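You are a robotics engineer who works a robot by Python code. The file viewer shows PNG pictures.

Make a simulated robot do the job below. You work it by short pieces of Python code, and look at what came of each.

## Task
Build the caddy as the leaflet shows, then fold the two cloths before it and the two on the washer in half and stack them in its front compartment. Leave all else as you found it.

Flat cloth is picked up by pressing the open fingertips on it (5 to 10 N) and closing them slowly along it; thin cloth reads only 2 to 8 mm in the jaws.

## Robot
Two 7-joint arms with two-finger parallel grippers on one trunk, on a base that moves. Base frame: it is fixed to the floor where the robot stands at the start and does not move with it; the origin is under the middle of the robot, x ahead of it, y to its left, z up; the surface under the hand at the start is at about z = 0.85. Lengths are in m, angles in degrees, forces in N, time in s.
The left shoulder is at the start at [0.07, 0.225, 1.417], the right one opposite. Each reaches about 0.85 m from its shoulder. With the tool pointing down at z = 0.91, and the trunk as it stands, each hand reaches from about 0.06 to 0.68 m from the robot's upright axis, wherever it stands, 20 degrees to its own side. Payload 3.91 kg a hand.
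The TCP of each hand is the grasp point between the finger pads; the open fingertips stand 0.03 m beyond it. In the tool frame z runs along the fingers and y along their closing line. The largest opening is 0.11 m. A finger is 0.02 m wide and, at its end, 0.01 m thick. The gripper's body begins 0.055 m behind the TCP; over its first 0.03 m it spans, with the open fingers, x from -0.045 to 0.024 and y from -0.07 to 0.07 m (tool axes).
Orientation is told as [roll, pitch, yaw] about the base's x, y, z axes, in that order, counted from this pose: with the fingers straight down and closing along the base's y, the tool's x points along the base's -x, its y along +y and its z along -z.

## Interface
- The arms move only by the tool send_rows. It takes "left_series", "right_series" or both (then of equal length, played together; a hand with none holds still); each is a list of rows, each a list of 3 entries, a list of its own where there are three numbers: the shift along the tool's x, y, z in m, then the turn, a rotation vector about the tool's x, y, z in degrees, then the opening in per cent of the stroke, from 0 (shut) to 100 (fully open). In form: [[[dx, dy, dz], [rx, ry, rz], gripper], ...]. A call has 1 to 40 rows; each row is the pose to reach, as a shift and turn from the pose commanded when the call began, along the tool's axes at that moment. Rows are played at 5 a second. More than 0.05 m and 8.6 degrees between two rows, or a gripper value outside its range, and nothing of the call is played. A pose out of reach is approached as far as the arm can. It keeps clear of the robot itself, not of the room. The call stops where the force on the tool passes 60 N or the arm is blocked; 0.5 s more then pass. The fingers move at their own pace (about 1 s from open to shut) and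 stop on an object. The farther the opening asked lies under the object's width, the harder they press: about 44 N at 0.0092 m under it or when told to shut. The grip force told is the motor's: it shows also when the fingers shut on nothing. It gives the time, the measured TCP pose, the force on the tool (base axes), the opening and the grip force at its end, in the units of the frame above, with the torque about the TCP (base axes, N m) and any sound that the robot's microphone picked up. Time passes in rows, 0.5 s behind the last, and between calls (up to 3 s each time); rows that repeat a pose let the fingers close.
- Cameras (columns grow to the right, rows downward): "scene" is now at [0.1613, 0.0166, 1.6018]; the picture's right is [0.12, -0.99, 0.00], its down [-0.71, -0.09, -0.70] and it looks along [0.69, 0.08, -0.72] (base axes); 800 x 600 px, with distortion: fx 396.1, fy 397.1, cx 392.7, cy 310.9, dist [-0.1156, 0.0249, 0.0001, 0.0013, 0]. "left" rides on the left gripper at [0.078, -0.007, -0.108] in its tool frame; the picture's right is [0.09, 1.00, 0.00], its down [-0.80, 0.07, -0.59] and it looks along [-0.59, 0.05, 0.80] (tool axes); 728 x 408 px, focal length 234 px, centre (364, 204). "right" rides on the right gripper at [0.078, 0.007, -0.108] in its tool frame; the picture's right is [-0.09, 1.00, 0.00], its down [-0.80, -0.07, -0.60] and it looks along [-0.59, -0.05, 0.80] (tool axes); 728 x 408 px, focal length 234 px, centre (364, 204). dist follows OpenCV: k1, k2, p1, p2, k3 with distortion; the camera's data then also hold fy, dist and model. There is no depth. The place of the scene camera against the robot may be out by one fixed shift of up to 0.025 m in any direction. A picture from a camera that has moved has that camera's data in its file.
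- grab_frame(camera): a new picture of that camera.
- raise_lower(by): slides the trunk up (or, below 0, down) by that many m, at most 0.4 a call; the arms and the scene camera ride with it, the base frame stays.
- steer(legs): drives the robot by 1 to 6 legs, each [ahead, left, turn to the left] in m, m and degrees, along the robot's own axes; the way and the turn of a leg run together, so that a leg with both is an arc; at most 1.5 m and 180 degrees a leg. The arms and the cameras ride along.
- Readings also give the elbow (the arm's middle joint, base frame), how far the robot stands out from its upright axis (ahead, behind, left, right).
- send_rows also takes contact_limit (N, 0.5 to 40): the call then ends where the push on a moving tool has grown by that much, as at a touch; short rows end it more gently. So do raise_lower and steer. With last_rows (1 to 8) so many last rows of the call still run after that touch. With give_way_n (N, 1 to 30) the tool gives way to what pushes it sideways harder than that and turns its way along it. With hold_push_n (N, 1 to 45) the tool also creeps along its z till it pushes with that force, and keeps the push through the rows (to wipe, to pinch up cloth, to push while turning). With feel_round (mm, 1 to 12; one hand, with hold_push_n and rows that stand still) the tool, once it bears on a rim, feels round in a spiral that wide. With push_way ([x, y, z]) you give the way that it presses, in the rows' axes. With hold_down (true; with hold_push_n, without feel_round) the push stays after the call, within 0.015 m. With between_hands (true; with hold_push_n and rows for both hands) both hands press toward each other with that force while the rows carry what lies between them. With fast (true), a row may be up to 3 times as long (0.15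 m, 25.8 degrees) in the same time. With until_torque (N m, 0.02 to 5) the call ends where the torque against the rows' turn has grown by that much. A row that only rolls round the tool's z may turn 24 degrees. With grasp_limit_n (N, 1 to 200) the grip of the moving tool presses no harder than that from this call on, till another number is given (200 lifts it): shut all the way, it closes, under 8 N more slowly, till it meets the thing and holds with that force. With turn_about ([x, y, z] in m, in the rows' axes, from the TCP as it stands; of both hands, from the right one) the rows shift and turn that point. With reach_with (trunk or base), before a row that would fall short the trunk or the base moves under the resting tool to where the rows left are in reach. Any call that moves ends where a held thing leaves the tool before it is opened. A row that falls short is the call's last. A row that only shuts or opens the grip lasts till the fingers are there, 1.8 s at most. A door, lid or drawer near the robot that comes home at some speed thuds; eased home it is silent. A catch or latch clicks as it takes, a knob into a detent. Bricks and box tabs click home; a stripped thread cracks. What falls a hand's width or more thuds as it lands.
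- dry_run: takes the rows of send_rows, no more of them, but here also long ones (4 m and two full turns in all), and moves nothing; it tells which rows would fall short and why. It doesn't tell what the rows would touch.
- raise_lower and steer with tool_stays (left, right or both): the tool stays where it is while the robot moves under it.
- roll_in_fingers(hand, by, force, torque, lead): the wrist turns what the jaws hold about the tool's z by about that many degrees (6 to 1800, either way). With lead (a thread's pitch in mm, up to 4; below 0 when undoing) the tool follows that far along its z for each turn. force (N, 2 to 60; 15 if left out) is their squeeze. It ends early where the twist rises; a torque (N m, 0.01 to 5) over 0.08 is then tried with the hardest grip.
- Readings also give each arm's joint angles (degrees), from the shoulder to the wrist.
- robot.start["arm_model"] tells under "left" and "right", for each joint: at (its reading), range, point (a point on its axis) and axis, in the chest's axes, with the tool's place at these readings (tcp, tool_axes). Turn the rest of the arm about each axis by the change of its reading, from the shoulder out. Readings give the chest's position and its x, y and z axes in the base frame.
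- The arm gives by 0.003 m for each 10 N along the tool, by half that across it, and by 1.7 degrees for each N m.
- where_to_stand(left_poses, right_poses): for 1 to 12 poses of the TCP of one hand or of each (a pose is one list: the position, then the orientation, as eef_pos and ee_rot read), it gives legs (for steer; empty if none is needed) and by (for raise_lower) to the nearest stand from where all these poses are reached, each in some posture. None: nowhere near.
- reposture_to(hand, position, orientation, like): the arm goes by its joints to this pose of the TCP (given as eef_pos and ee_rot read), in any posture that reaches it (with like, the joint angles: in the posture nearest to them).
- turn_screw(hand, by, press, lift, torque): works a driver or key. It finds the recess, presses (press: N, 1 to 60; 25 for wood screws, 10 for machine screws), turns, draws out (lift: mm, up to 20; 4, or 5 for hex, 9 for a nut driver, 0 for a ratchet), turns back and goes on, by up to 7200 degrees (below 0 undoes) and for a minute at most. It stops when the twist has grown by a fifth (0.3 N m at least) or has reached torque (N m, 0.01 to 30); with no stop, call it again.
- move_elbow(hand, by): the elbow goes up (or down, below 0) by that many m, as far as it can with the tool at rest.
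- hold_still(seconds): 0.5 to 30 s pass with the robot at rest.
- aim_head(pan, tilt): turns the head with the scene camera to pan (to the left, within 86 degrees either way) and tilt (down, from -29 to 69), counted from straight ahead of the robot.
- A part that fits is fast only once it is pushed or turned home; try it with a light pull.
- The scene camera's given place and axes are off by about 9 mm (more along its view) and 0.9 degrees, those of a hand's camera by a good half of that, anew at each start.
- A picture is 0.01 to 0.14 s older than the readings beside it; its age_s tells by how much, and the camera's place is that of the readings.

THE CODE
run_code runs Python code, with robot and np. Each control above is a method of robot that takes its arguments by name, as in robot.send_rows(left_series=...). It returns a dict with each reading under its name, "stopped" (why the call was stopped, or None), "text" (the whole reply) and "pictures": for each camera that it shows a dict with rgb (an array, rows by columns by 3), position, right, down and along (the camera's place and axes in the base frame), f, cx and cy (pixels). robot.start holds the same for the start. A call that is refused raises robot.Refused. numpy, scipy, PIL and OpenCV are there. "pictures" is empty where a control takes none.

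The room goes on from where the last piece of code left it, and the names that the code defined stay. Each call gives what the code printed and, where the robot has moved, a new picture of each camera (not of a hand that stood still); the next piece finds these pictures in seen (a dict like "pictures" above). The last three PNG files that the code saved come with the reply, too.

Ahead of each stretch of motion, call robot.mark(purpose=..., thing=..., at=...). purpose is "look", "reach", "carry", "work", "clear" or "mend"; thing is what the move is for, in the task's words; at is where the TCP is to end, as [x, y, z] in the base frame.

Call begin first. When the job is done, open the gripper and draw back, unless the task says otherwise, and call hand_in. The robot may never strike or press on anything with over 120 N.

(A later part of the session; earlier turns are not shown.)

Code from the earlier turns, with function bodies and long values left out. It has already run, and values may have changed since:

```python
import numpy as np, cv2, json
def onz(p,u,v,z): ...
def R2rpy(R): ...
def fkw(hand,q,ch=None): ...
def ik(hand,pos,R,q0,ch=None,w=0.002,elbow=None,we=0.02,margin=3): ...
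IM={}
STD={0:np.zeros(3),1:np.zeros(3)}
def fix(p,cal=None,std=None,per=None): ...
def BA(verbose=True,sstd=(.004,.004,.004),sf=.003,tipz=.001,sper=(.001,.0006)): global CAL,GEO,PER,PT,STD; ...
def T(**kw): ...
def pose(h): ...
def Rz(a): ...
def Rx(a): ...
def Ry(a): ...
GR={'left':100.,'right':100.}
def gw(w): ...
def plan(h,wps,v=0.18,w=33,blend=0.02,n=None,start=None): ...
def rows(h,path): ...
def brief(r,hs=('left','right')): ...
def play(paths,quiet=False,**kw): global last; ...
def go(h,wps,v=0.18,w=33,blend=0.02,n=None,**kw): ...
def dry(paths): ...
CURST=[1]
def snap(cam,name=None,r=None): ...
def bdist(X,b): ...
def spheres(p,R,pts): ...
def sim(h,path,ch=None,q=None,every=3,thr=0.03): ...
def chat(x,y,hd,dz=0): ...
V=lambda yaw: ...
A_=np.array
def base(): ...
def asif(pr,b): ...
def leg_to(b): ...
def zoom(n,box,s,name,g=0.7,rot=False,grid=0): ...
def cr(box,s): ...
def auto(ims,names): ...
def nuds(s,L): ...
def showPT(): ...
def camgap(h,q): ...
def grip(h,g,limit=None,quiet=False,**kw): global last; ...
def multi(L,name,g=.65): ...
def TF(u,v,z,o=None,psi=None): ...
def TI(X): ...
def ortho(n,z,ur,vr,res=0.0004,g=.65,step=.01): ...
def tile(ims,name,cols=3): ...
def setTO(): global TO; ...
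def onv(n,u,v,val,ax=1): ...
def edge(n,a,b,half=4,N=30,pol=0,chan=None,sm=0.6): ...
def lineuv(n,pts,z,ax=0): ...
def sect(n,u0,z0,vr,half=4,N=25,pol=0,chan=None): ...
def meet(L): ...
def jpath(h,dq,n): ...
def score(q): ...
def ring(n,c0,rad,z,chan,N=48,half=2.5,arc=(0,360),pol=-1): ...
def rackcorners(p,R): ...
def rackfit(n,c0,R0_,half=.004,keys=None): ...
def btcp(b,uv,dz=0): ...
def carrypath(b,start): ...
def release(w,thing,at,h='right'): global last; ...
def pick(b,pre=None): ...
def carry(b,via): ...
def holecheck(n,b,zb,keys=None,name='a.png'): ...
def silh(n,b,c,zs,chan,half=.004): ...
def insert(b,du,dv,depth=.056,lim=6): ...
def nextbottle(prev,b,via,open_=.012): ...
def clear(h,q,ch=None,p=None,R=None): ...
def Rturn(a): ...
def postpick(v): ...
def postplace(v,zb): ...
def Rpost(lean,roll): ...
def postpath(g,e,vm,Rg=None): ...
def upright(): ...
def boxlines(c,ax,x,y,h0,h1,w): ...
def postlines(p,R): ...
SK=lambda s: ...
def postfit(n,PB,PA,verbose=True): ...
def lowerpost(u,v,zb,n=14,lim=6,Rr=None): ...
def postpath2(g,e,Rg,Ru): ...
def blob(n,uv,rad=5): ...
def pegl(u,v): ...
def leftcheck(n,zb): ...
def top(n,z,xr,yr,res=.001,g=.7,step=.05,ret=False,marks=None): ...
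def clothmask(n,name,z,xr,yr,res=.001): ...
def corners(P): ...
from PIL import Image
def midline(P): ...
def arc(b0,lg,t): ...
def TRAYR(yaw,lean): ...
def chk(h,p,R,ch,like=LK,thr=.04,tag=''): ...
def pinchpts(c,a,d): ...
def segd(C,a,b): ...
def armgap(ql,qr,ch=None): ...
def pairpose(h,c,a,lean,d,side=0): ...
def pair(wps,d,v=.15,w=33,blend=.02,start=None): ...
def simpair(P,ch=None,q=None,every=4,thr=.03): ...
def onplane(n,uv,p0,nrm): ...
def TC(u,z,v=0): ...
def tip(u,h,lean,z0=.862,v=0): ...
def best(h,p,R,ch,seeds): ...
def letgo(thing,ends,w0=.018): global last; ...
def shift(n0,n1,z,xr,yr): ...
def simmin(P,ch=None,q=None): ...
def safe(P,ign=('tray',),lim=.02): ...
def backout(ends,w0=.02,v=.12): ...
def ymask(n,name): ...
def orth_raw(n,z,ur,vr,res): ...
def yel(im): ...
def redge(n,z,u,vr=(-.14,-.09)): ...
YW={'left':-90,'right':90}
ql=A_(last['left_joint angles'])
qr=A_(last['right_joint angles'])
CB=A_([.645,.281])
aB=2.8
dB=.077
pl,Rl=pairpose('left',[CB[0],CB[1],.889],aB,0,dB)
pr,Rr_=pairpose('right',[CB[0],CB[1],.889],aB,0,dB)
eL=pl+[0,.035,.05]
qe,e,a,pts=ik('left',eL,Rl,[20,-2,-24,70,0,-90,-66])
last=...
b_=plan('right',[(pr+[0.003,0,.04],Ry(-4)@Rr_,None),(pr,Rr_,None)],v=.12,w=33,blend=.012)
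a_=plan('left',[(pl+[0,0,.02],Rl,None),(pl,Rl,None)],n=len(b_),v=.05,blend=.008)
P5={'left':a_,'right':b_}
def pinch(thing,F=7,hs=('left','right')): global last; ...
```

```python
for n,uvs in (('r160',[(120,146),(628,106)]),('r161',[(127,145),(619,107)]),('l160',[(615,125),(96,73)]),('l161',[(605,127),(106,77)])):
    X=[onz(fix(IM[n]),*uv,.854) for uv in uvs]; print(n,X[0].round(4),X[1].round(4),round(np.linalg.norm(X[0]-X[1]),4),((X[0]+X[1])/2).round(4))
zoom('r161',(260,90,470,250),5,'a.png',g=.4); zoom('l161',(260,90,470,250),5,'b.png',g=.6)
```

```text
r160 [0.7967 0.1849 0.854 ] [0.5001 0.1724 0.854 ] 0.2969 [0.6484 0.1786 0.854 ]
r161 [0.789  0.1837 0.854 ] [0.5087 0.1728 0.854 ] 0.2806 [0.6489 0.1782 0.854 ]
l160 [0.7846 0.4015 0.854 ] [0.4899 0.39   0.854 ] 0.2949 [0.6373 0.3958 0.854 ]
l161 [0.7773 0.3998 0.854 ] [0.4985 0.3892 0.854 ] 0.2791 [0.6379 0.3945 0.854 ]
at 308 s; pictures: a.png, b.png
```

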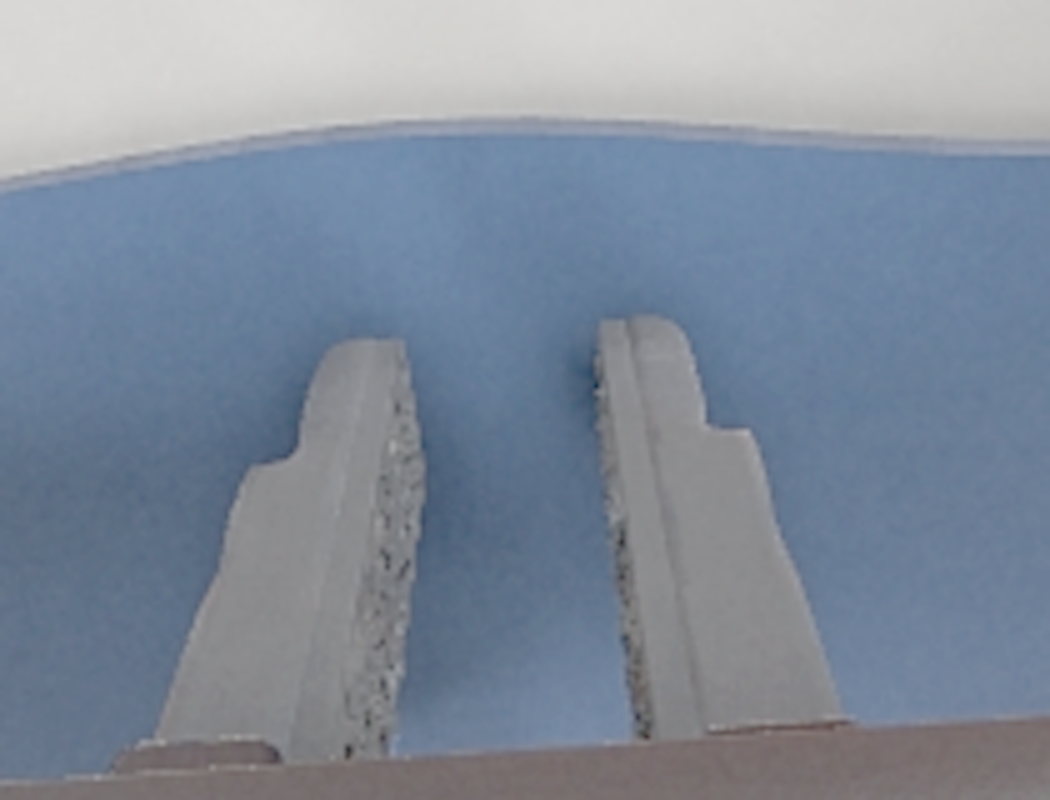

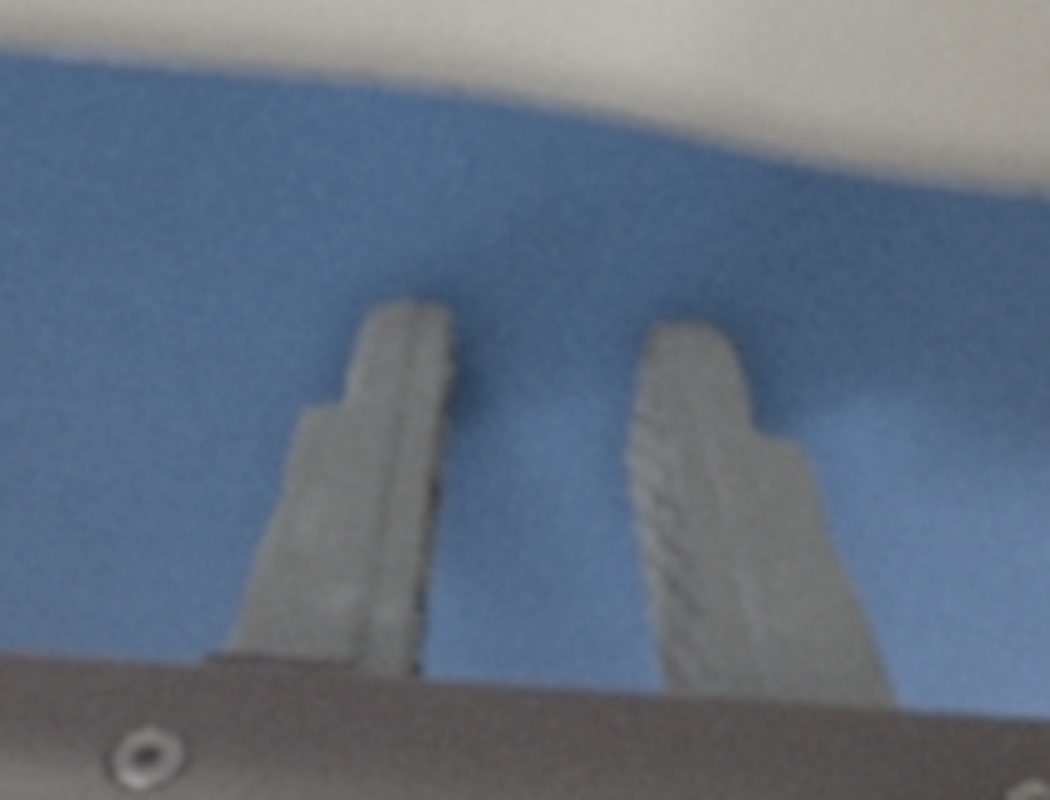

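```python
robot.mark(purpose="mend",thing="blue cloth",at=[float(x) for x in pose('right')[0]])
last=robot.send_rows(**{h+'_series':[[[0,0,-.002],[0,0,0],gw(.05)]] for h in YW}); GR.update(left=gw(.05),right=gw(.05)); brief(last)
def pinch(thing,F=7,n0=6,n1=8,hs=('left','right')):
    global last
    robot.mark(purpose="work",thing=thing,at=[float(x) for x in pose(hs[-1])[0]-[0,0,.004]])
    ser={h+'_series':[[[0,0,0],[0,0,0],float(g)] for g in [GR[h]]*n0+list(np.linspace(GR[h],0,n1+1)[1:])+[0,0]] for h in hs}
    last=robot.send_rows(**ser,hold_push_n=F)
    for h in hs: GR[h]=0
    brief(last,hs)
pinch('blue cloth',n0=8)
snap('scene','s162'); snap('right','r162'); snap('left','l162')
```

```text
t=309.8 stopped=None
 left: [0.6432, 0.3583, 0.8861] [-0.2, 0.2, -87.1] F=[-0.4, -0.1, -0.5] M=[-0.08, -0.05, 0.14] w=0.0498 g=0.2 q=[26.9, -9.2, -23.3, 51.9, -14.9, -79.8, -48.0] el=[0.329, 0.517, 1.161]
 right: [0.6514, 0.2055, 0.886] [0.2, 0.1, 92.8] F=[-0.5, -0.3, 0.6] M=[0.07, -0.08, 0.08] w=0.0498 g=0.0 q=[26.6, 4.3, -13.2, 56.3, -48.4, -77.3, -34.7] el=[0.333, 0.105, 1.156]
 left joints allow a turn about the tool's z of: [250.0, 0.0] | right joints allow a turn about the tool's z of: [180.0, -230.0] | stops so far: 2
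t=314.4 stopped=stopped in row 14 (right hand): the held thing left the tool; the commanded pose is now the measured one
 left: [0.6441, 0.3582, 0.8854] [-0.1, 0.3, -87.2] F=[-0.4, 1.0, 1.5] M=[-0.26, 0.0, 0.0] w=0.0129 g=0.6 q=[27.2, -9.2, -23.5, 51.4, -14.8, -79.6, -47.9] el=[0.33, 0.517, 1.161]
 right: [0.6531, 0.205, 0.8852] [0.0, -0.1, 92.8] F=[0.0, 1.1, 3.2] M=[-0.02, -0.04, 0.08] w=0.0122 g=0.6 q=[26.8, 4.5, -13.3, 55.8, -48.3, -76.7, -34.8] el=[0.334, 0.104, 1.157]
 left joints allow a turn about the tool's z of: [250.0, 0.0] | right joints allow a turn about the tool's z of: [180.0, -230.0] | stops so far: 2 | stopped in row 14 (right hand): the held thing left the tool; the commanded pose is now the measured one
at 314 s; pictures: scene, right, left
```

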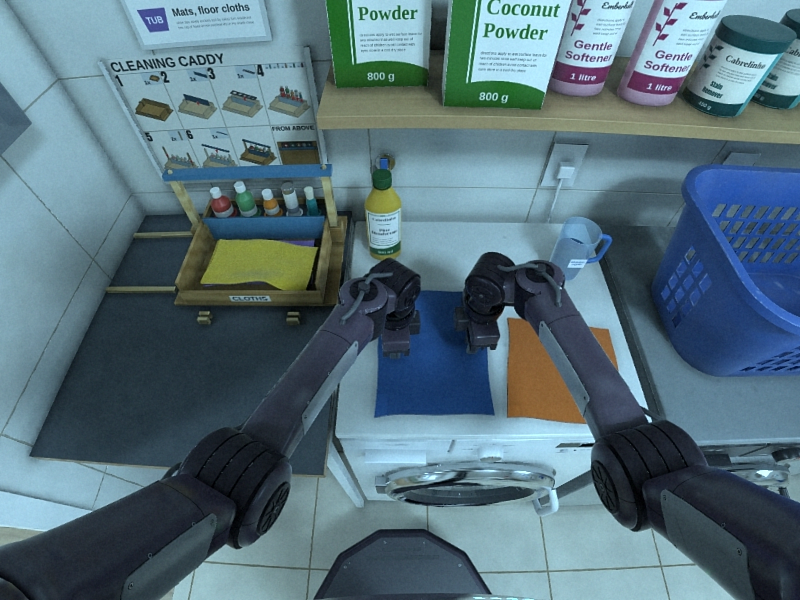

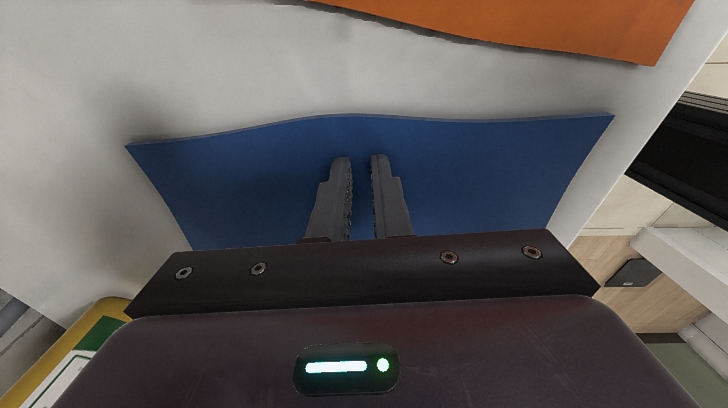

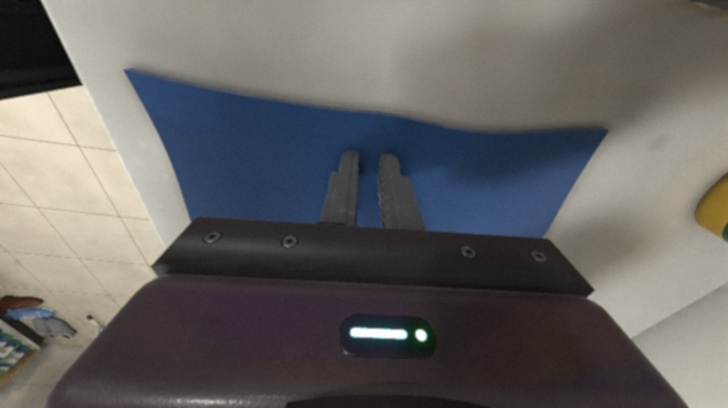

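```python
for n,uvs in (('r162',[(124,147),(614,115)]),('l162',[(607,129),(124,69)])):
    X=[onz(fix(IM[n]),*uv,.854) for uv in uvs]; print(n,X[0].round(4),X[1].round(4),round(np.linalg.norm(X[0]-X[1]),4),((X[0]+X[1])/2).round(4))
def enh(im):
    g=im.astype(float).sum(2); b=cv2.GaussianBlur(g,(0,0),25); o=np.clip(128+(cv2.GaussianBlur(g,(0,0),1.2)/np.maximum(b,1)-1)*900,0,255).astype(np.uint8); return np.dstack([o]*3)
ims=[top(n,.854,(.47,.82),(.15,.30),.0005,step=.05) for n in ('r160','r161','r162')]
tile(ims,'a.png',3); tile([enh(i) for i in ims],'b.png',3)
tile([top(n,.854,(.46,.83),(.14,.43),.0007) for n in ('s160','s162')],'c.png',2)
```

```text
r162 [0.794  0.1848 0.854 ] [0.5112 0.1768 0.854 ] 0.283 [0.6526 0.1808 0.854 ]
l162 [0.7809 0.399  0.854 ] [0.5107 0.3948 0.854 ] 0.2702 [0.6458 0.3969 0.854 ]
at 314 s; pictures: a.png, b.png, c.png
```

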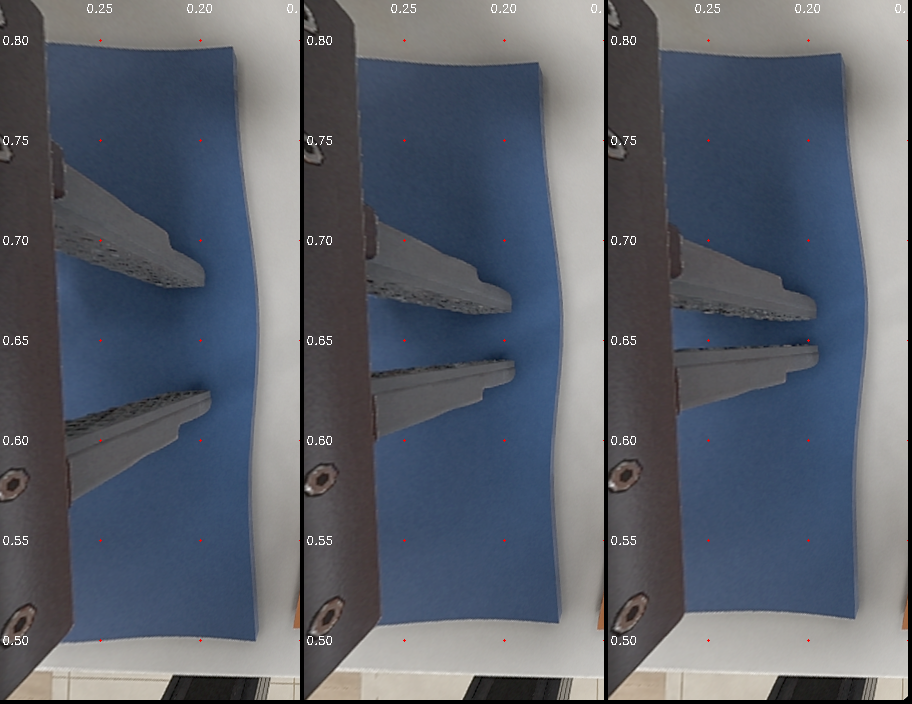

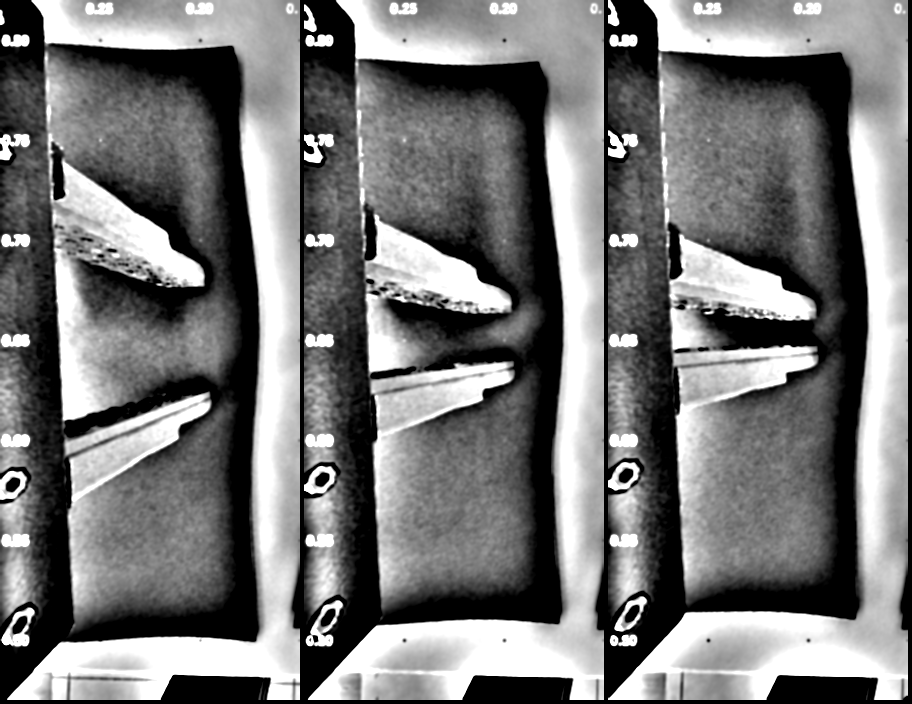

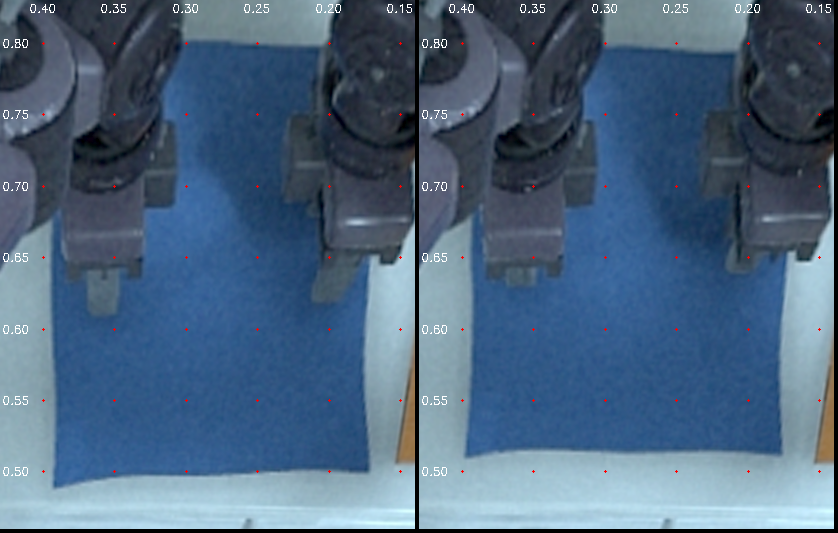

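```python
def hp(n,z,xr,yr,res=.0005):
    raw,xs,ys=top(n,z,xr,yr,res,ret=True); g=raw.astype(np.float32)[...,1:].sum(2); a=cv2.GaussianBlur(g,(0,0),1.3); b=cv2.GaussianBlur(g,(0,0),6); return (a-b)/np.maximum(b,1),xs,ys
A,xs,ys=hp('r160',.855,(.47,.82),(.16,.28))
for n in ('r161','r162'):
    B,_,_=hp(n,.855,(.47,.82),(.16,.28)); out=[]
    for x in np.arange(.53,.775,.01):
        i=int((xs[0]-x)/.0005); j0,j1=int((ys[0]-.190)/.0005),int((ys[0]-.1765)/.0005)
        if abs(x-.65)>.075: j0,j1=int((ys[0]-.235)/.0005),int((ys[0]-.19)/.0005)
        tpl=A[i-12:i+12,j0:j1]; S=B[i-42:i+42,j0-12:j1+8]; m=cv2.matchTemplate(S,tpl,cv2.TM_CCOEFF_NORMED); a,b=np.unravel_index(m.argmax(),m.shape)
        out.append('%.2f:%+.1f(%.2f)'%(x,-(a-30)*.5,m.max()))
    print(n,' '.join(out))
im=np.hstack([np.clip(128+hp(n,.855,(.56,.74),(.16,.27),.00025)[0]*2500,0,255).astype(np.uint8) for n in ('r160','r161','r162')]); Image.fromarray(im).save('a.png')
```

```text
r161 0.53:+9.0(0.34) 0.54:-12.0(0.24) 0.55:+9.0(0.28) 0.56:+8.0(0.35) 0.57:-5.5(0.23) 0.58:+8.0(0.96) 0.59:+7.0(0.95) 0.60:+14.0(0.91) 0.61:+6.5(0.83) 0.62:+15.0(0.66) 0.63:+2.0(0.59) 0.64:+15.0(0.71) 0.65:-1.0(0.48) 0.66:-1.0(0.63) 0.67:+2.5(0.35) 0.68:-7.5(0.50) 0.69:-7.0(0.83) 0.70:-4.0(0.96) 0.71:-7.0(0.99) 0.72:+5.0(0.98) 0.73:-6.5(0.38) 0.74:-1.0(0.29) 0.75:-8.0(0.37) 0.76:+3.0(0.25) 0.77:-6.5(0.22)
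r162 0.53:+13.0(0.30) 0.54:+10.0(0.23) 0.55:+13.5(0.29) 0.56:+12.0(0.27) 0.57:+1.0(0.21) 0.58:+12.5(0.95) 0.59:+11.5(0.94) 0.60:+11.5(0.90) 0.61:+11.5(0.83) 0.62:-9.5(0.49) 0.63:+6.5(0.54) 0.64:-6.0(0.57) 0.65:+5.5(0.41) 0.66:+4.5(0.56) 0.67:+1.5(0.49) 0.68:+7.5(0.52) 0.69:-2.0(0.82) 0.70:-2.5(0.96) 0.71:-3.0(0.99) 0.72:+0.0(0.98) 0.73:+9.5(0.39) 0.74:+0.5(0.30) 0.75:-4.5(0.29) 0.76:-0.5(0.26) 0.77:-9.0(0.23)
at 314 s; pictures: a.png
```

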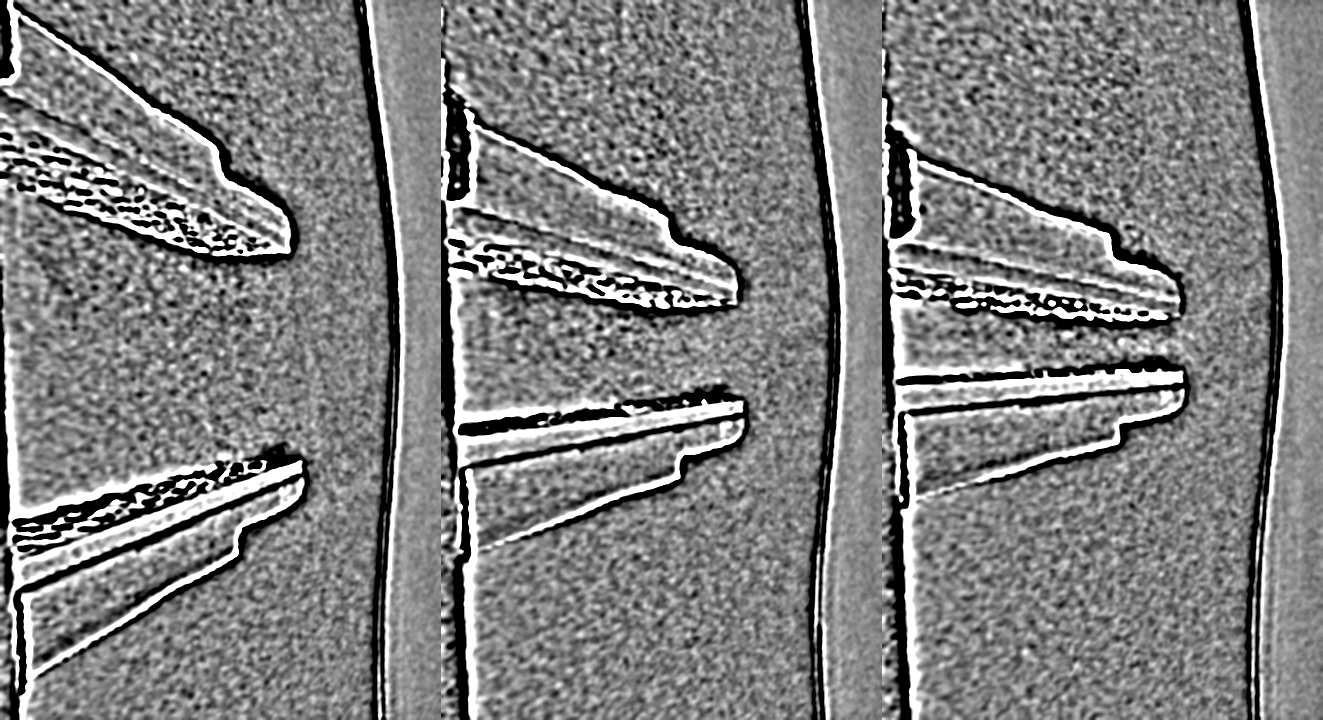

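```python
robot.mark(purpose="mend",thing="blue cloth",at=[float(x) for x in pose('right')[0]])
last=robot.send_rows(**{h+'_series':[[[0,0,-.003],[0,0,0],gw(.02)],[[0,0,-.003],[0,0,0],gw(.088)]] for h in YW}); GR.update(left=gw(.088),right=gw(.088)); brief(last)
snap('scene','s163'); snap('right','r163'); snap('left','l163')
tile([top(n,.854,(.46,.83),(.14,.43),.0007) for n in ('s163','r163','l163')],'c.png',3)
```

```text
t=315.8 stopped=None
 left: [0.644, 0.3575, 0.8877] [0.0, 0.5, -87.2] F=[0.0, -0.5, -0.3] M=[0.03, 0.0, 0.05] w=0.0878 g=0.0 q=[27.0, -9.2, -23.8, 52.0, -14.8, -80.0, -47.7] el=[0.329, 0.517, 1.161]
 right: [0.6524, 0.2046, 0.8876] [-0.2, -0.1, 92.7] F=[0.8, 0.1, 1.3] M=[0.1, 0.06, 0.06] w=0.0878 g=0.0 q=[26.4, 4.5, -12.9, 56.8, -48.8, -77.1, -34.5] el=[0.332, 0.104, 1.156]
 left joints allow a turn about the tool's z of: [250.0, 0.0] | right joints allow a turn about the tool's z of: [180.0, -230.0] | stops so far: 2
at 316 s; pictures: scene, right, left, c.png
```

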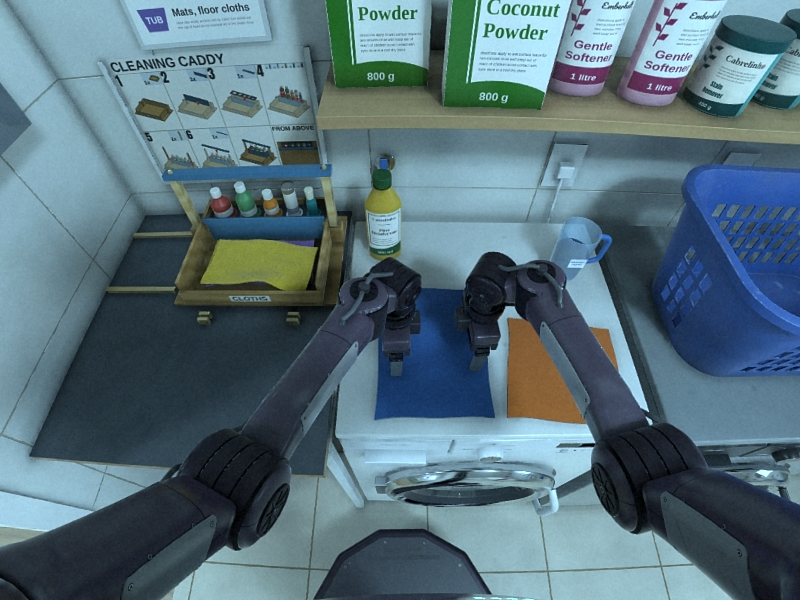

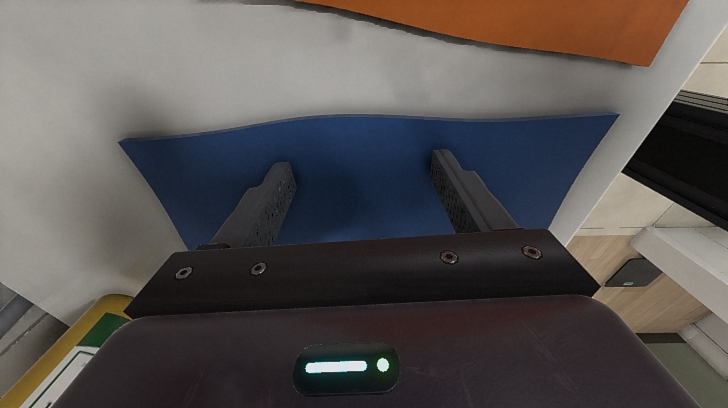

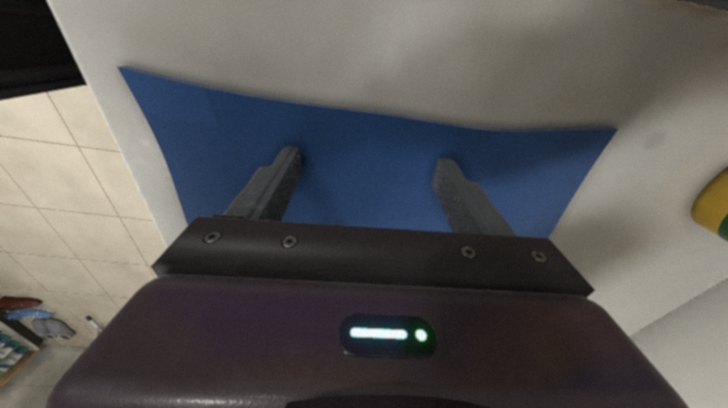

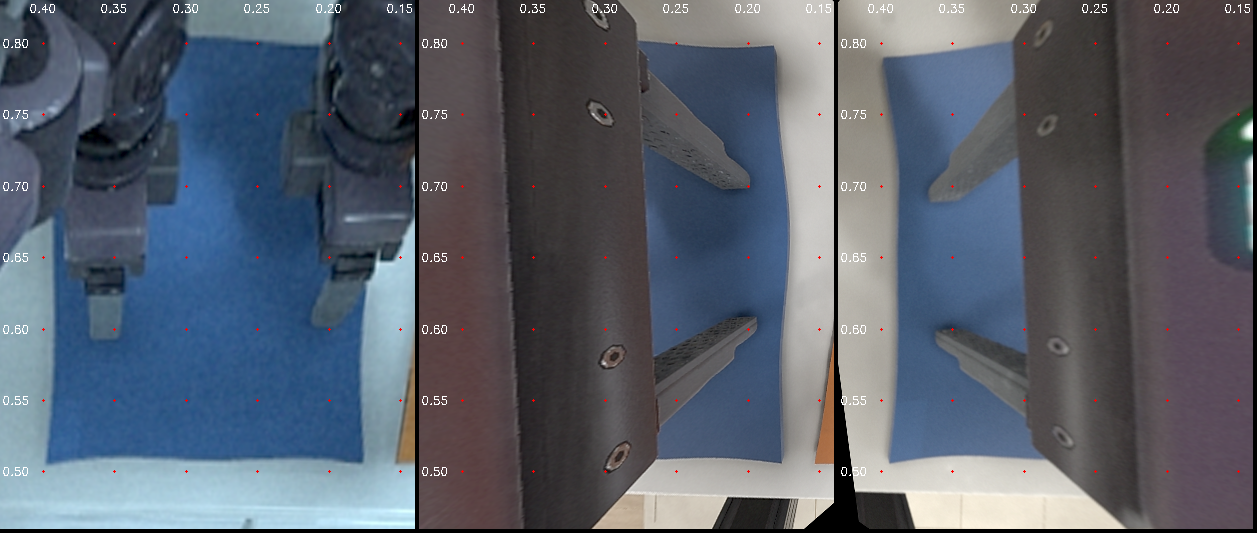

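```python
robot.mark(purpose="work",thing="blue cloth",at=[0.652,0.205,0.884])
r=play({'left':[(A_([.647,.3575,.8875]),V(aB-90),GR['left'])],'right':[(A_([.652,.2046,.8875]),V(aB+90),GR['right'])]},quiet=True)
pinch('blue cloth',F=9,n0=7,n1=11)
snap('scene','s164'); snap('right','r164'); snap('left','l164')
```

```text
t=327.5 stopped=None
 left: [0.6477, 0.3569, 0.8844] [0.5, -0.4, -87.4] F=[0.6, -1.6, 9.1] M=[0.01, -0.05, 0.08] w=0.0089 g=7.3 q=[27.9, -9.4, -23.2, 50.0, -15.0, -78.0, -48.2] el=[0.333, 0.516, 1.164]
 right: [0.654, 0.2053, 0.8842] [-0.2, 0.1, 92.7] F=[1.3, 1.2, 8.8] M=[-0.03, 0.02, 0.07] w=0.0053 g=31.7 q=[27.4, 4.6, -14.2, 54.9, -47.5, -76.0, -35.0] el=[0.336, 0.103, 1.158]
 left joints allow a turn about the tool's z of: [240.0, 0.0] | right joints allow a turn about the tool's z of: [170.0, -230.0] | stops so far: 2
at 328 s; pictures: scene, right, left
```

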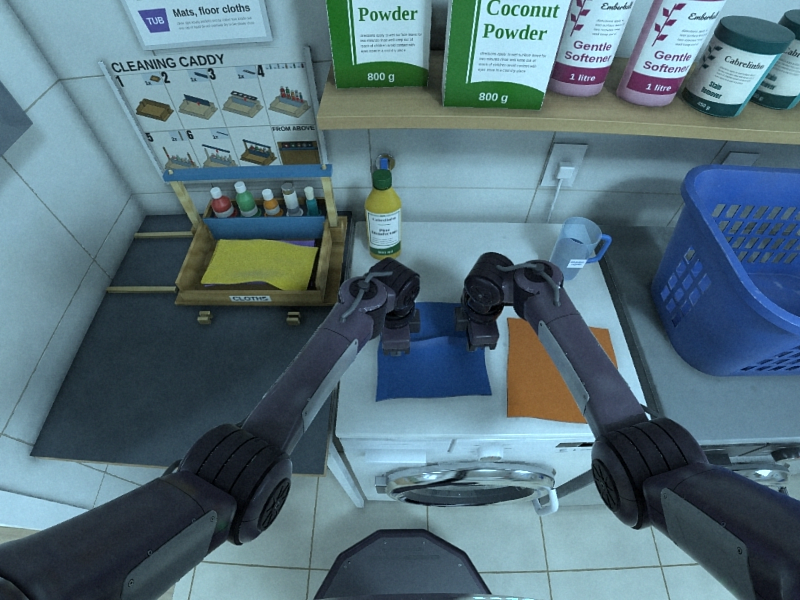

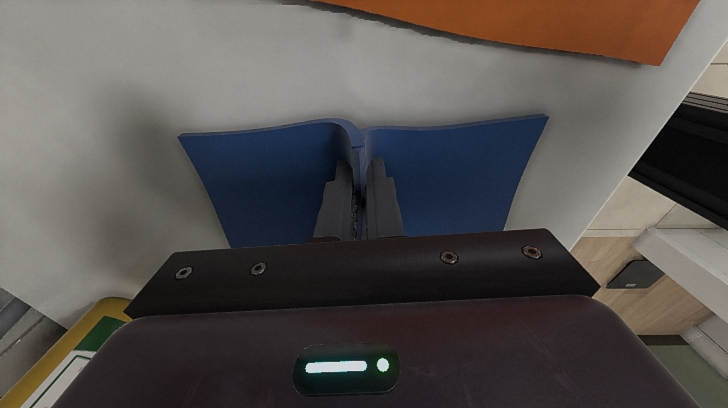

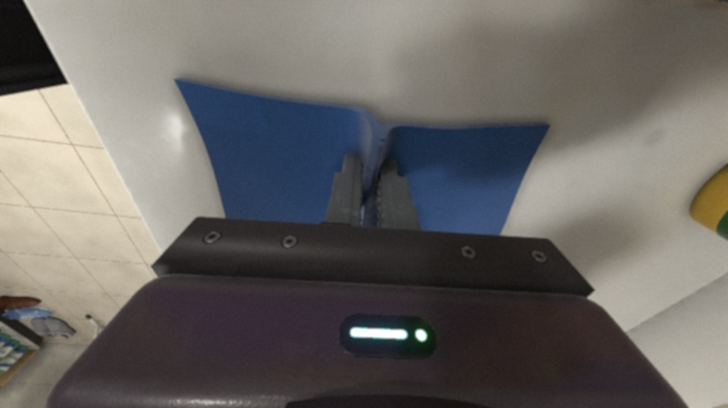

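```python
for n,uvs in (('r164',[(178,137),(548,116)]),('l164',[(550,124),(175,80)])):
    X=[onz(fix(IM[n]),*uv,.854) for uv in uvs]; p=pose('right' if n[0]=='r' else 'left')[0]; print(n,[(x-p)[:2].round(4) for x in X])
cb=(pose('left')[0]+pose('right')[0])/2; dd=pose('left')[0]-pose('right')[0]; dB=np.linalg.norm(dd[:2])/2-.0003; aB=np.degrees(np.arctan2(-dd[0],dd[1])); print(cb,dB,aB)
Pl=pair([(cb+[0,0,.07],aB,5,0),([.645,.31,1.02],1,22,0),([.64,.35,1.05],-1,36,0)],dB,v=.12)
ok=safe(Pl); m,Q2=simmin(Pl); SP=(.157,.645,0); ch0=chat(*SP)
for h in Q2:
    p,R,pts=fkw(h,Q2[h],ch0); c=clear(h,Q2[h],ch0); print('at caddy stand',h,p.round(3),pts[3].round(2),{k:round(v,3) for k,v in c.items() if v<.06})
if ok:
    robot.mark(purpose="work",thing="blue cloth",at=[float(x) for x in Pl['right'][-1][0]])
    r=play(Pl); snap('scene','s165'); snap('right','r165'); snap('left','l165')
    zoom('r165',(300,50,480,250),4,'a.png',g=.5); zoom('l165',(260,40,440,240),4,'b.png',g=.6)
```

```text
r164 [array([ 0.1058, -0.0253]), array([-0.1039, -0.0294])]
l164 [array([0.1023, 0.0384]), array([-0.1063,  0.0352])]
[0.6509 0.2811 0.8843] 0.07556542361313222 2.3796559101832386
{'l:cam': 0.042, 'r:cam': 0.034} {'left': [14, 20, -37, 105, -11, -75, -39], 'right': [23, 24, -43, 104, -31, -76, -11]}
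every row is in reach
{'l:cam': 0.042, 'r:cam': 0.034} {'left': [14, 20, -37, 105, -11, -75, -39], 'right': [23, 24, -43, 104, -31, -76, -11]}
at caddy stand left [0.689 0.721 1.053] [0.31 0.96 1.15] {'lwall': 0.038, 'cam': 0.051}
at caddy stand right [0.686 0.57  1.053] [0.35 0.31 1.16] {'cam': 0.045}
t=330.4 stopped=None
 left: [0.6415, 0.4264, 1.0457] [35.4, 0.2, -90.8] F=[0.7, -2.4, 0.4] M=[0.14, 0.23, 0.21] w=0.005 g=39.1 q=[15.0, 20.9, -38.4, 105.4, -11.9, -75.9, -36.6] el=[0.267, 0.668, 1.144]
 right: [0.6368, 0.2745, 1.0446] [-35.6, 0.0, 89.0] F=[1.6, 0.1, -1.5] M=[-0.17, 0.06, 0.38] w=0.0053 g=31.4 q=[21.8, 25.1, -43.3, 104.8, -31.0, -75.9, -10.5] el=[0.2979, 0.008, 1.163]
 left joints allow a turn about the tool's z of: [260.0, -150.0] | right joints allow a turn about the tool's z of: [210.0, -270.0] | stops so far: 2
at 331 s; pictures: scene, right, left, a.png, b.png
```

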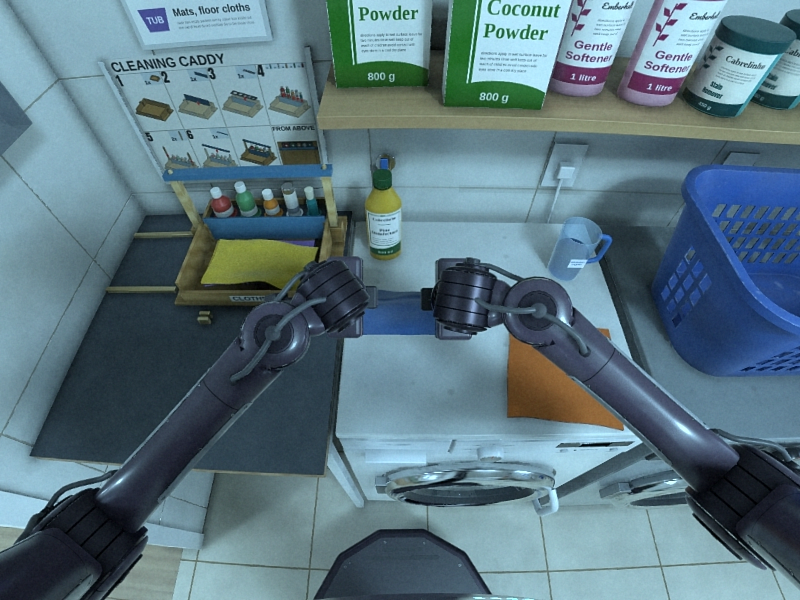

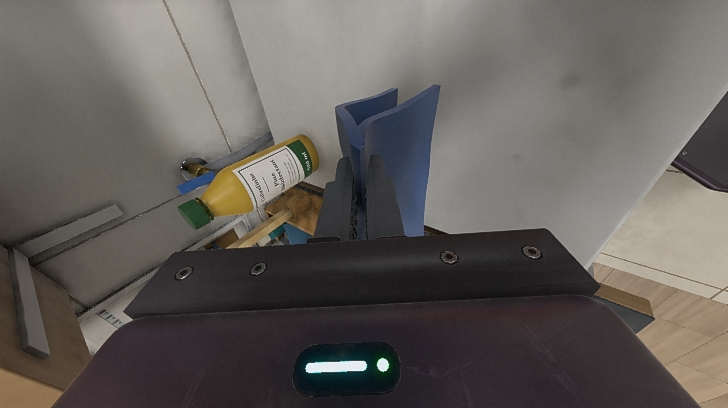

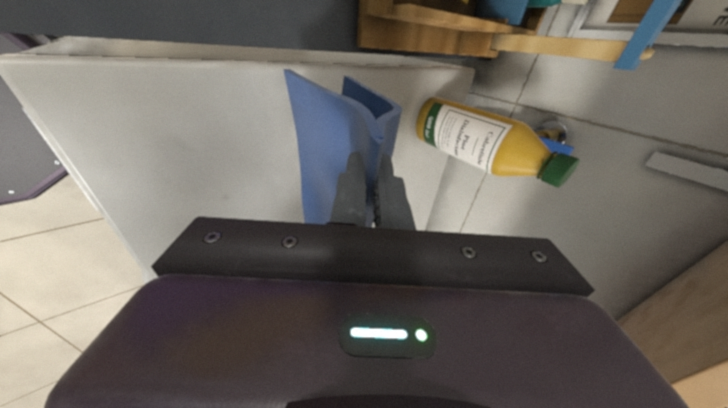

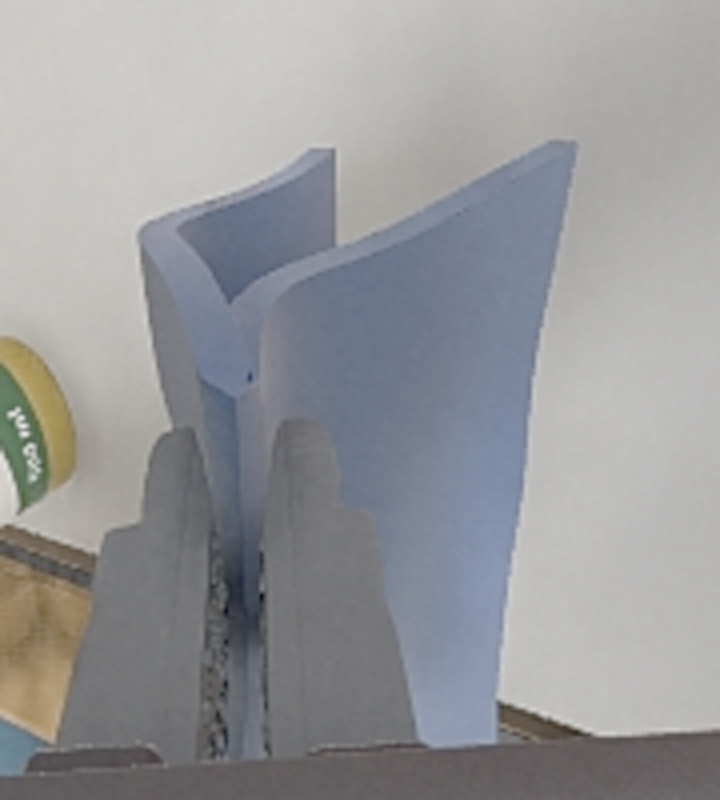

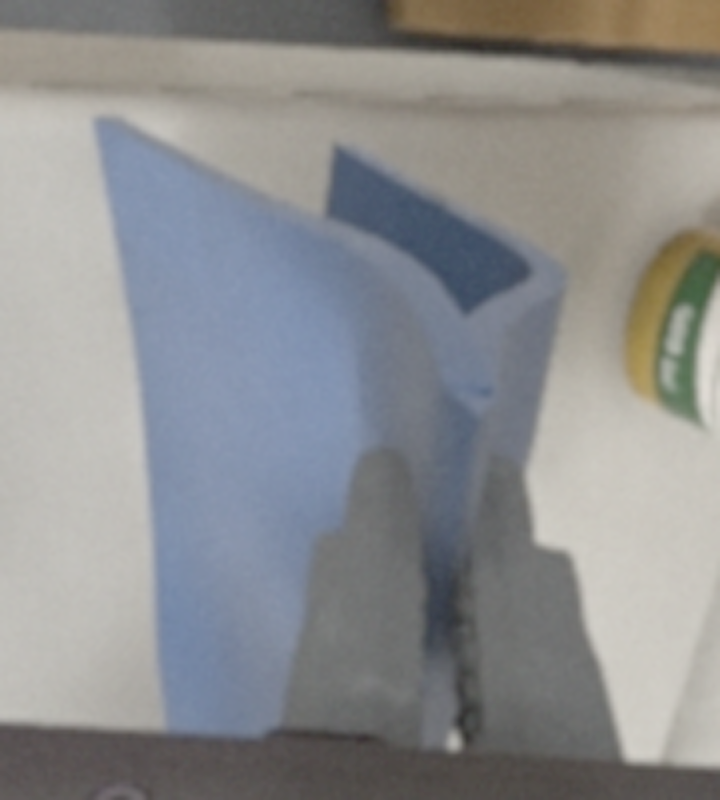

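```python
b0=base(); lg=leg_to(SP); mn=9
for t in np.linspace(0,1,8):
    ch=chat(*arc(b0,lg,t)); mn=min([mn]+[min(clear(h,A_(last[h+'_joint angles']),ch).values()) for h in YW])
print('min clearance',mn)
if mn>.025:
    robot.mark(purpose="carry",thing="blue cloth",at=[float(x) for x in tip(-.205,.02,42,z0=.884,v=-.08)])
    last=robot.steer(legs=[lg]); brief(last); print(base())
    CURST[0]=8; STD[8]=np.zeros(3); snap('scene','s166'); snap('right','r166'); snap('left','l166')
    print('Lpeg',shift('s149','s166',1.067,(.945,.99),(.80,.86)),'Rpeg',shift('s149','s166',1.067,(.935,.98),(.47,.53)),'wall',shift('s149','s166',.85,(.97,1.02),(.89,1.0)))
    c=(pose('left')[0]+pose('right')[0])/2; ey=(pose('left')[0]-pose('right')[0]); ey/=np.linalg.norm(ey)
    for uv in [(443,86),(383,88),(335,107),(360,147)]: print('R',uv,(onplane('r166',uv,c-.105*ey,ey)-c).round(3))
    for uv in [(284,69),(344,76),(402,109),(380,141)]: print('L',uv,(onplane('l166',uv,c+.112*ey,ey)-c).round(3))
    zoom('r166',(200,10,480,250),4,'a.png',g=.5)
```

```text
min clearance 0.035174260550946024
t=333.3 stopped=None
 left: [0.6884, 0.7227, 1.0464] [35.4, 0.3, -90.8] F=[0.2, -0.6, 0.7] M=[-0.19, 0.24, 0.04] w=0.005 g=38.8 q=[15.0, 21.0, -38.4, 105.5, -11.8, -75.9, -36.6] el=[0.314, 0.967, 1.144]
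 right: [0.6838, 0.5709, 1.0446] [-35.8, -0.1, 89.1] F=[1.7, 1.7, -1.8] M=[-0.28, -0.1, 0.21] w=0.0053 g=31.8 q=[22.0, 25.5, -43.7, 104.9, -30.7, -75.6, -10.4] el=[0.346, 0.305, 1.164]
 stops so far: 2
[0.1537 0.6507 0.3   ]
Lpeg (np.float64(0.0), np.float64(0.0), 0.95) Rpeg (np.float64(-0.0005), np.float64(0.0005), 0.97) wall (np.float64(-0.0005), np.float64(0.0035), 0.98)
R (443, 86) [ 0.002 -0.104 -0.117]
R (383, 88) [ 0.043 -0.105 -0.097]
R (335, 107) [ 0.042 -0.106 -0.037]
R (360, 147) [-0.01  -0.105  0.007]
L (284, 69) [ 0.023  0.113 -0.172]
L (344, 76) [ 0.07   0.112 -0.138]
L (402, 109) [ 0.045  0.111 -0.026]
L (380, 141) [-0.003  0.112  0.011]
at 334 s; pictures: scene, right, left, a.png
```

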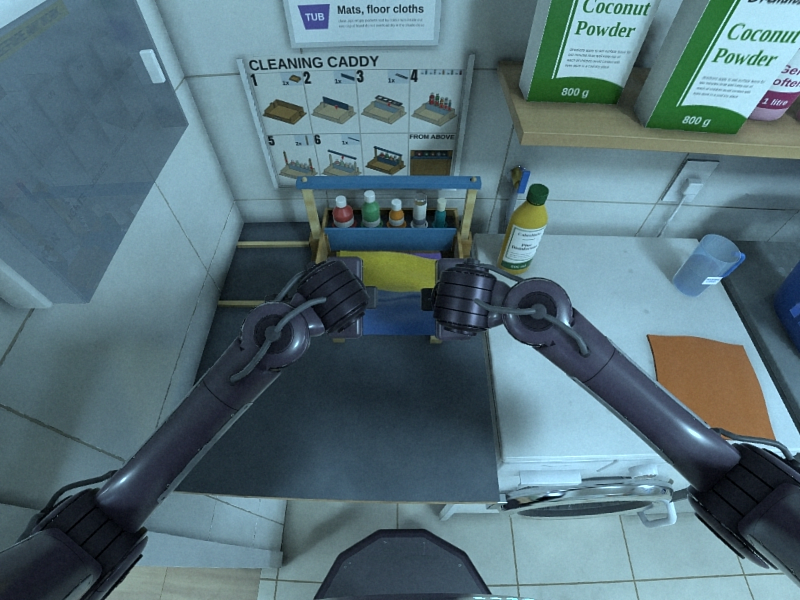

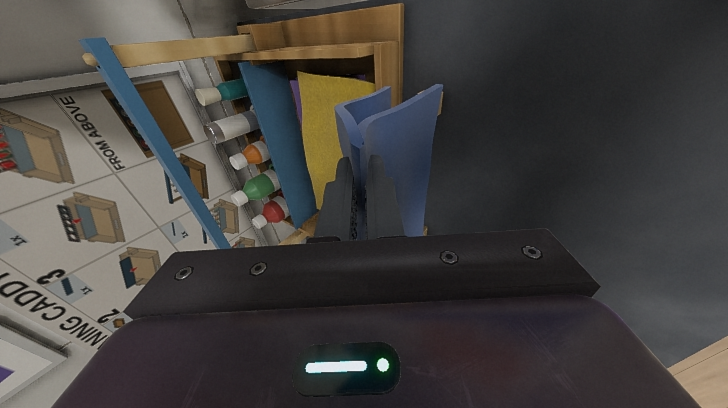

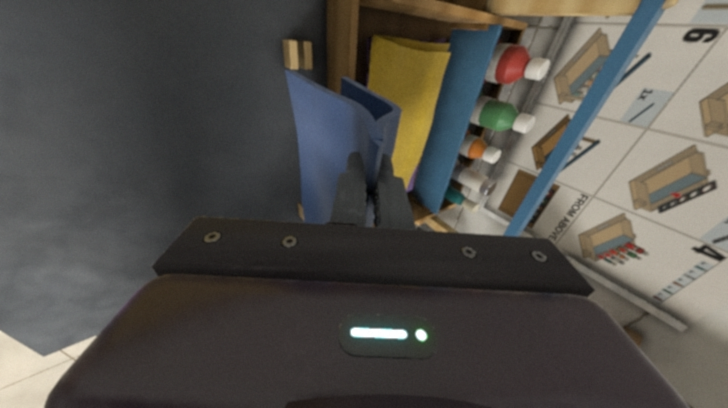

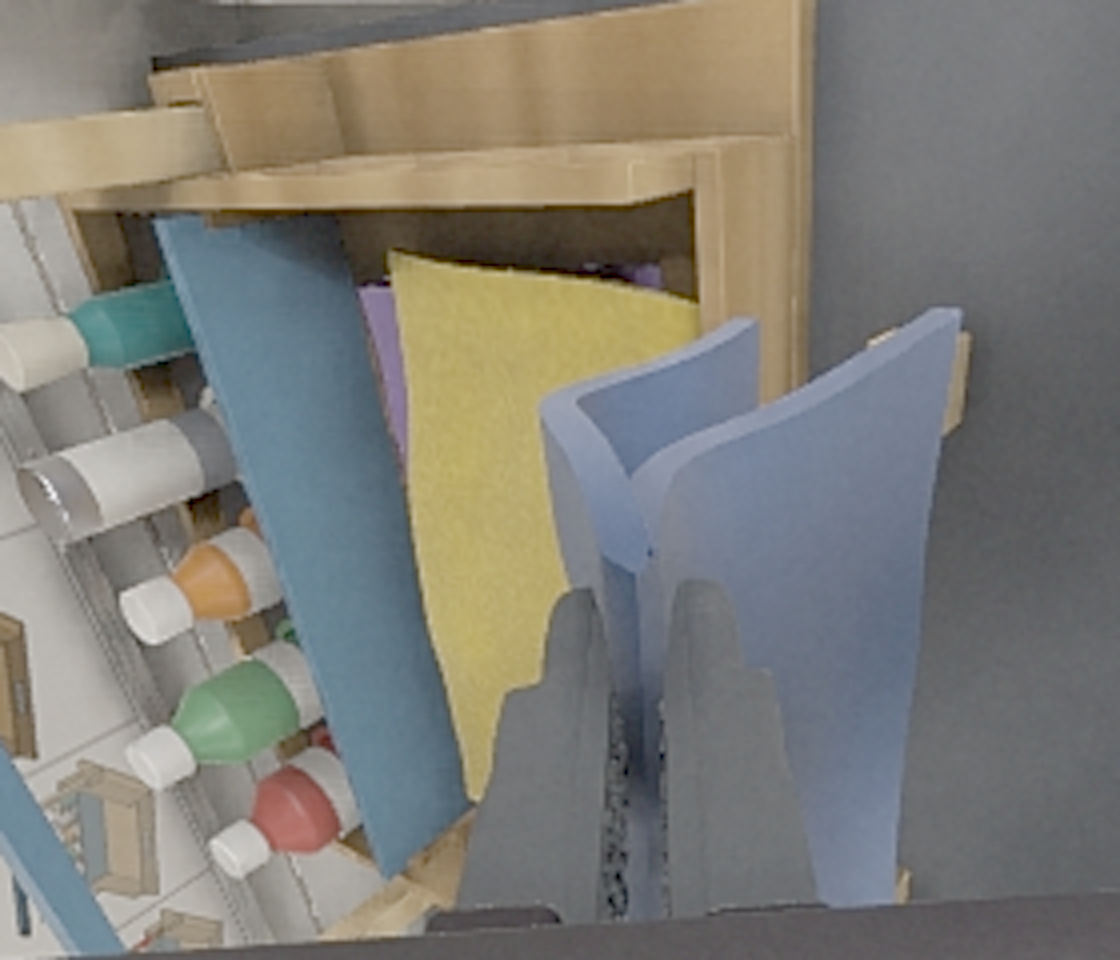

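```python
def hpo(n,z,ur,vr,res=.001,s1=.8,s2=4):
    im,us,vs=orth_raw(n,z,ur,vr,res); g=im.astype(np.float32)[...,:2].sum(2); m=(yel(im)>25).astype(np.float32); m=cv2.erode(m,np.ones((7,7)))
    a=cv2.GaussianBlur(g,(0,0),s1); b=cv2.GaussianBlur(g*m,(0,0),s2)/np.maximum(cv2.GaussianBlur(m,(0,0),s2),1e-3); return (a-b)/np.maximum(b,1)*m,m,us,vs
def hmap(n0,n1,ur=(-.27,-.09),vr=(-.14,.14),win=7,s1=1.0,s2=4):
    zs=np.arange(.868,.91,.001); S=[]
    for z in zs:
        A,ma,us,vs=hpo(n0,z,ur,vr,s1=s1,s2=s2); B,mb,_,_=hpo(n1,z,ur,vr,s1=s1,s2=s2); m=ma*mb; G=lambda x:cv2.GaussianBlur(x,(0,0),win)
        S.append(np.where(G(m)>.5,G(A*B)/np.sqrt(G(A*A*m)*G(B*B*m)+1e-14),0))
    S=np.array(S); return zs[S.argmax(0)],S.max(0),us,vs
for pr_ in (('r158','r166'),):
    H,C,us,vs=hmap(*pr_); print(pr_,'v:',' '.join('%6.0f'%(v*1000) for v in vs[20::20]))
    for i in range(20,len(us),15): print('u %.3f'%us[i],' '.join('%3.0f/%02d'%(H[i,j]*1000,C[i,j]*99) if C[i,j]>.15 else '   -  ' for j in range(20,len(vs),20)))
tile([ortho(n,.882,(-.28,-.08),(-.16,.16),.0006,step=.02) for n in ('r158','r166','l166','s161')],'a.png',2)
```

```text
('r158', 'r166') v:    120    100     80     60     40     20     -0    -20    -40    -60    -80   -100   -120
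u -0.110    -      -   876/56    -      -      -      -      -      -      -   868/61    -      -  
u -0.125    -      -      -   877/68 876/62    -      -      -      -      -   874/86 875/84 868/27
u -0.140    -      -      -      -   874/73 873/62 871/69    -      -      -   874/80 876/88 869/38
u -0.155    -      -      -      -   906/37 875/46 874/78 874/71 871/22 871/17 873/71 875/85 876/86
u -0.170    -      -      -      -      -      -   909/48 874/53 875/60 875/41 874/69 873/83 874/81
u -0.185    -      -      -      -      -      -   900/31 900/21    -      -   883/19 875/89 875/85
u -0.200    -      -      -      -      -      -      -      -      -      -      -   875/82 875/83
u -0.215    -      -      -      -      -      -      -      -      -      -      -   876/76 879/63
u -0.230    -      -      -      -      -      -      -      -      -      -      -      -   886/17
u -0.245    -      -      -      -      -      -      -      -      -      -      -      -   896/42
u -0.260    -      -      -      -      -      -      -      -      -      -      -      -   878/75
at 334 s; pictures: a.png
```

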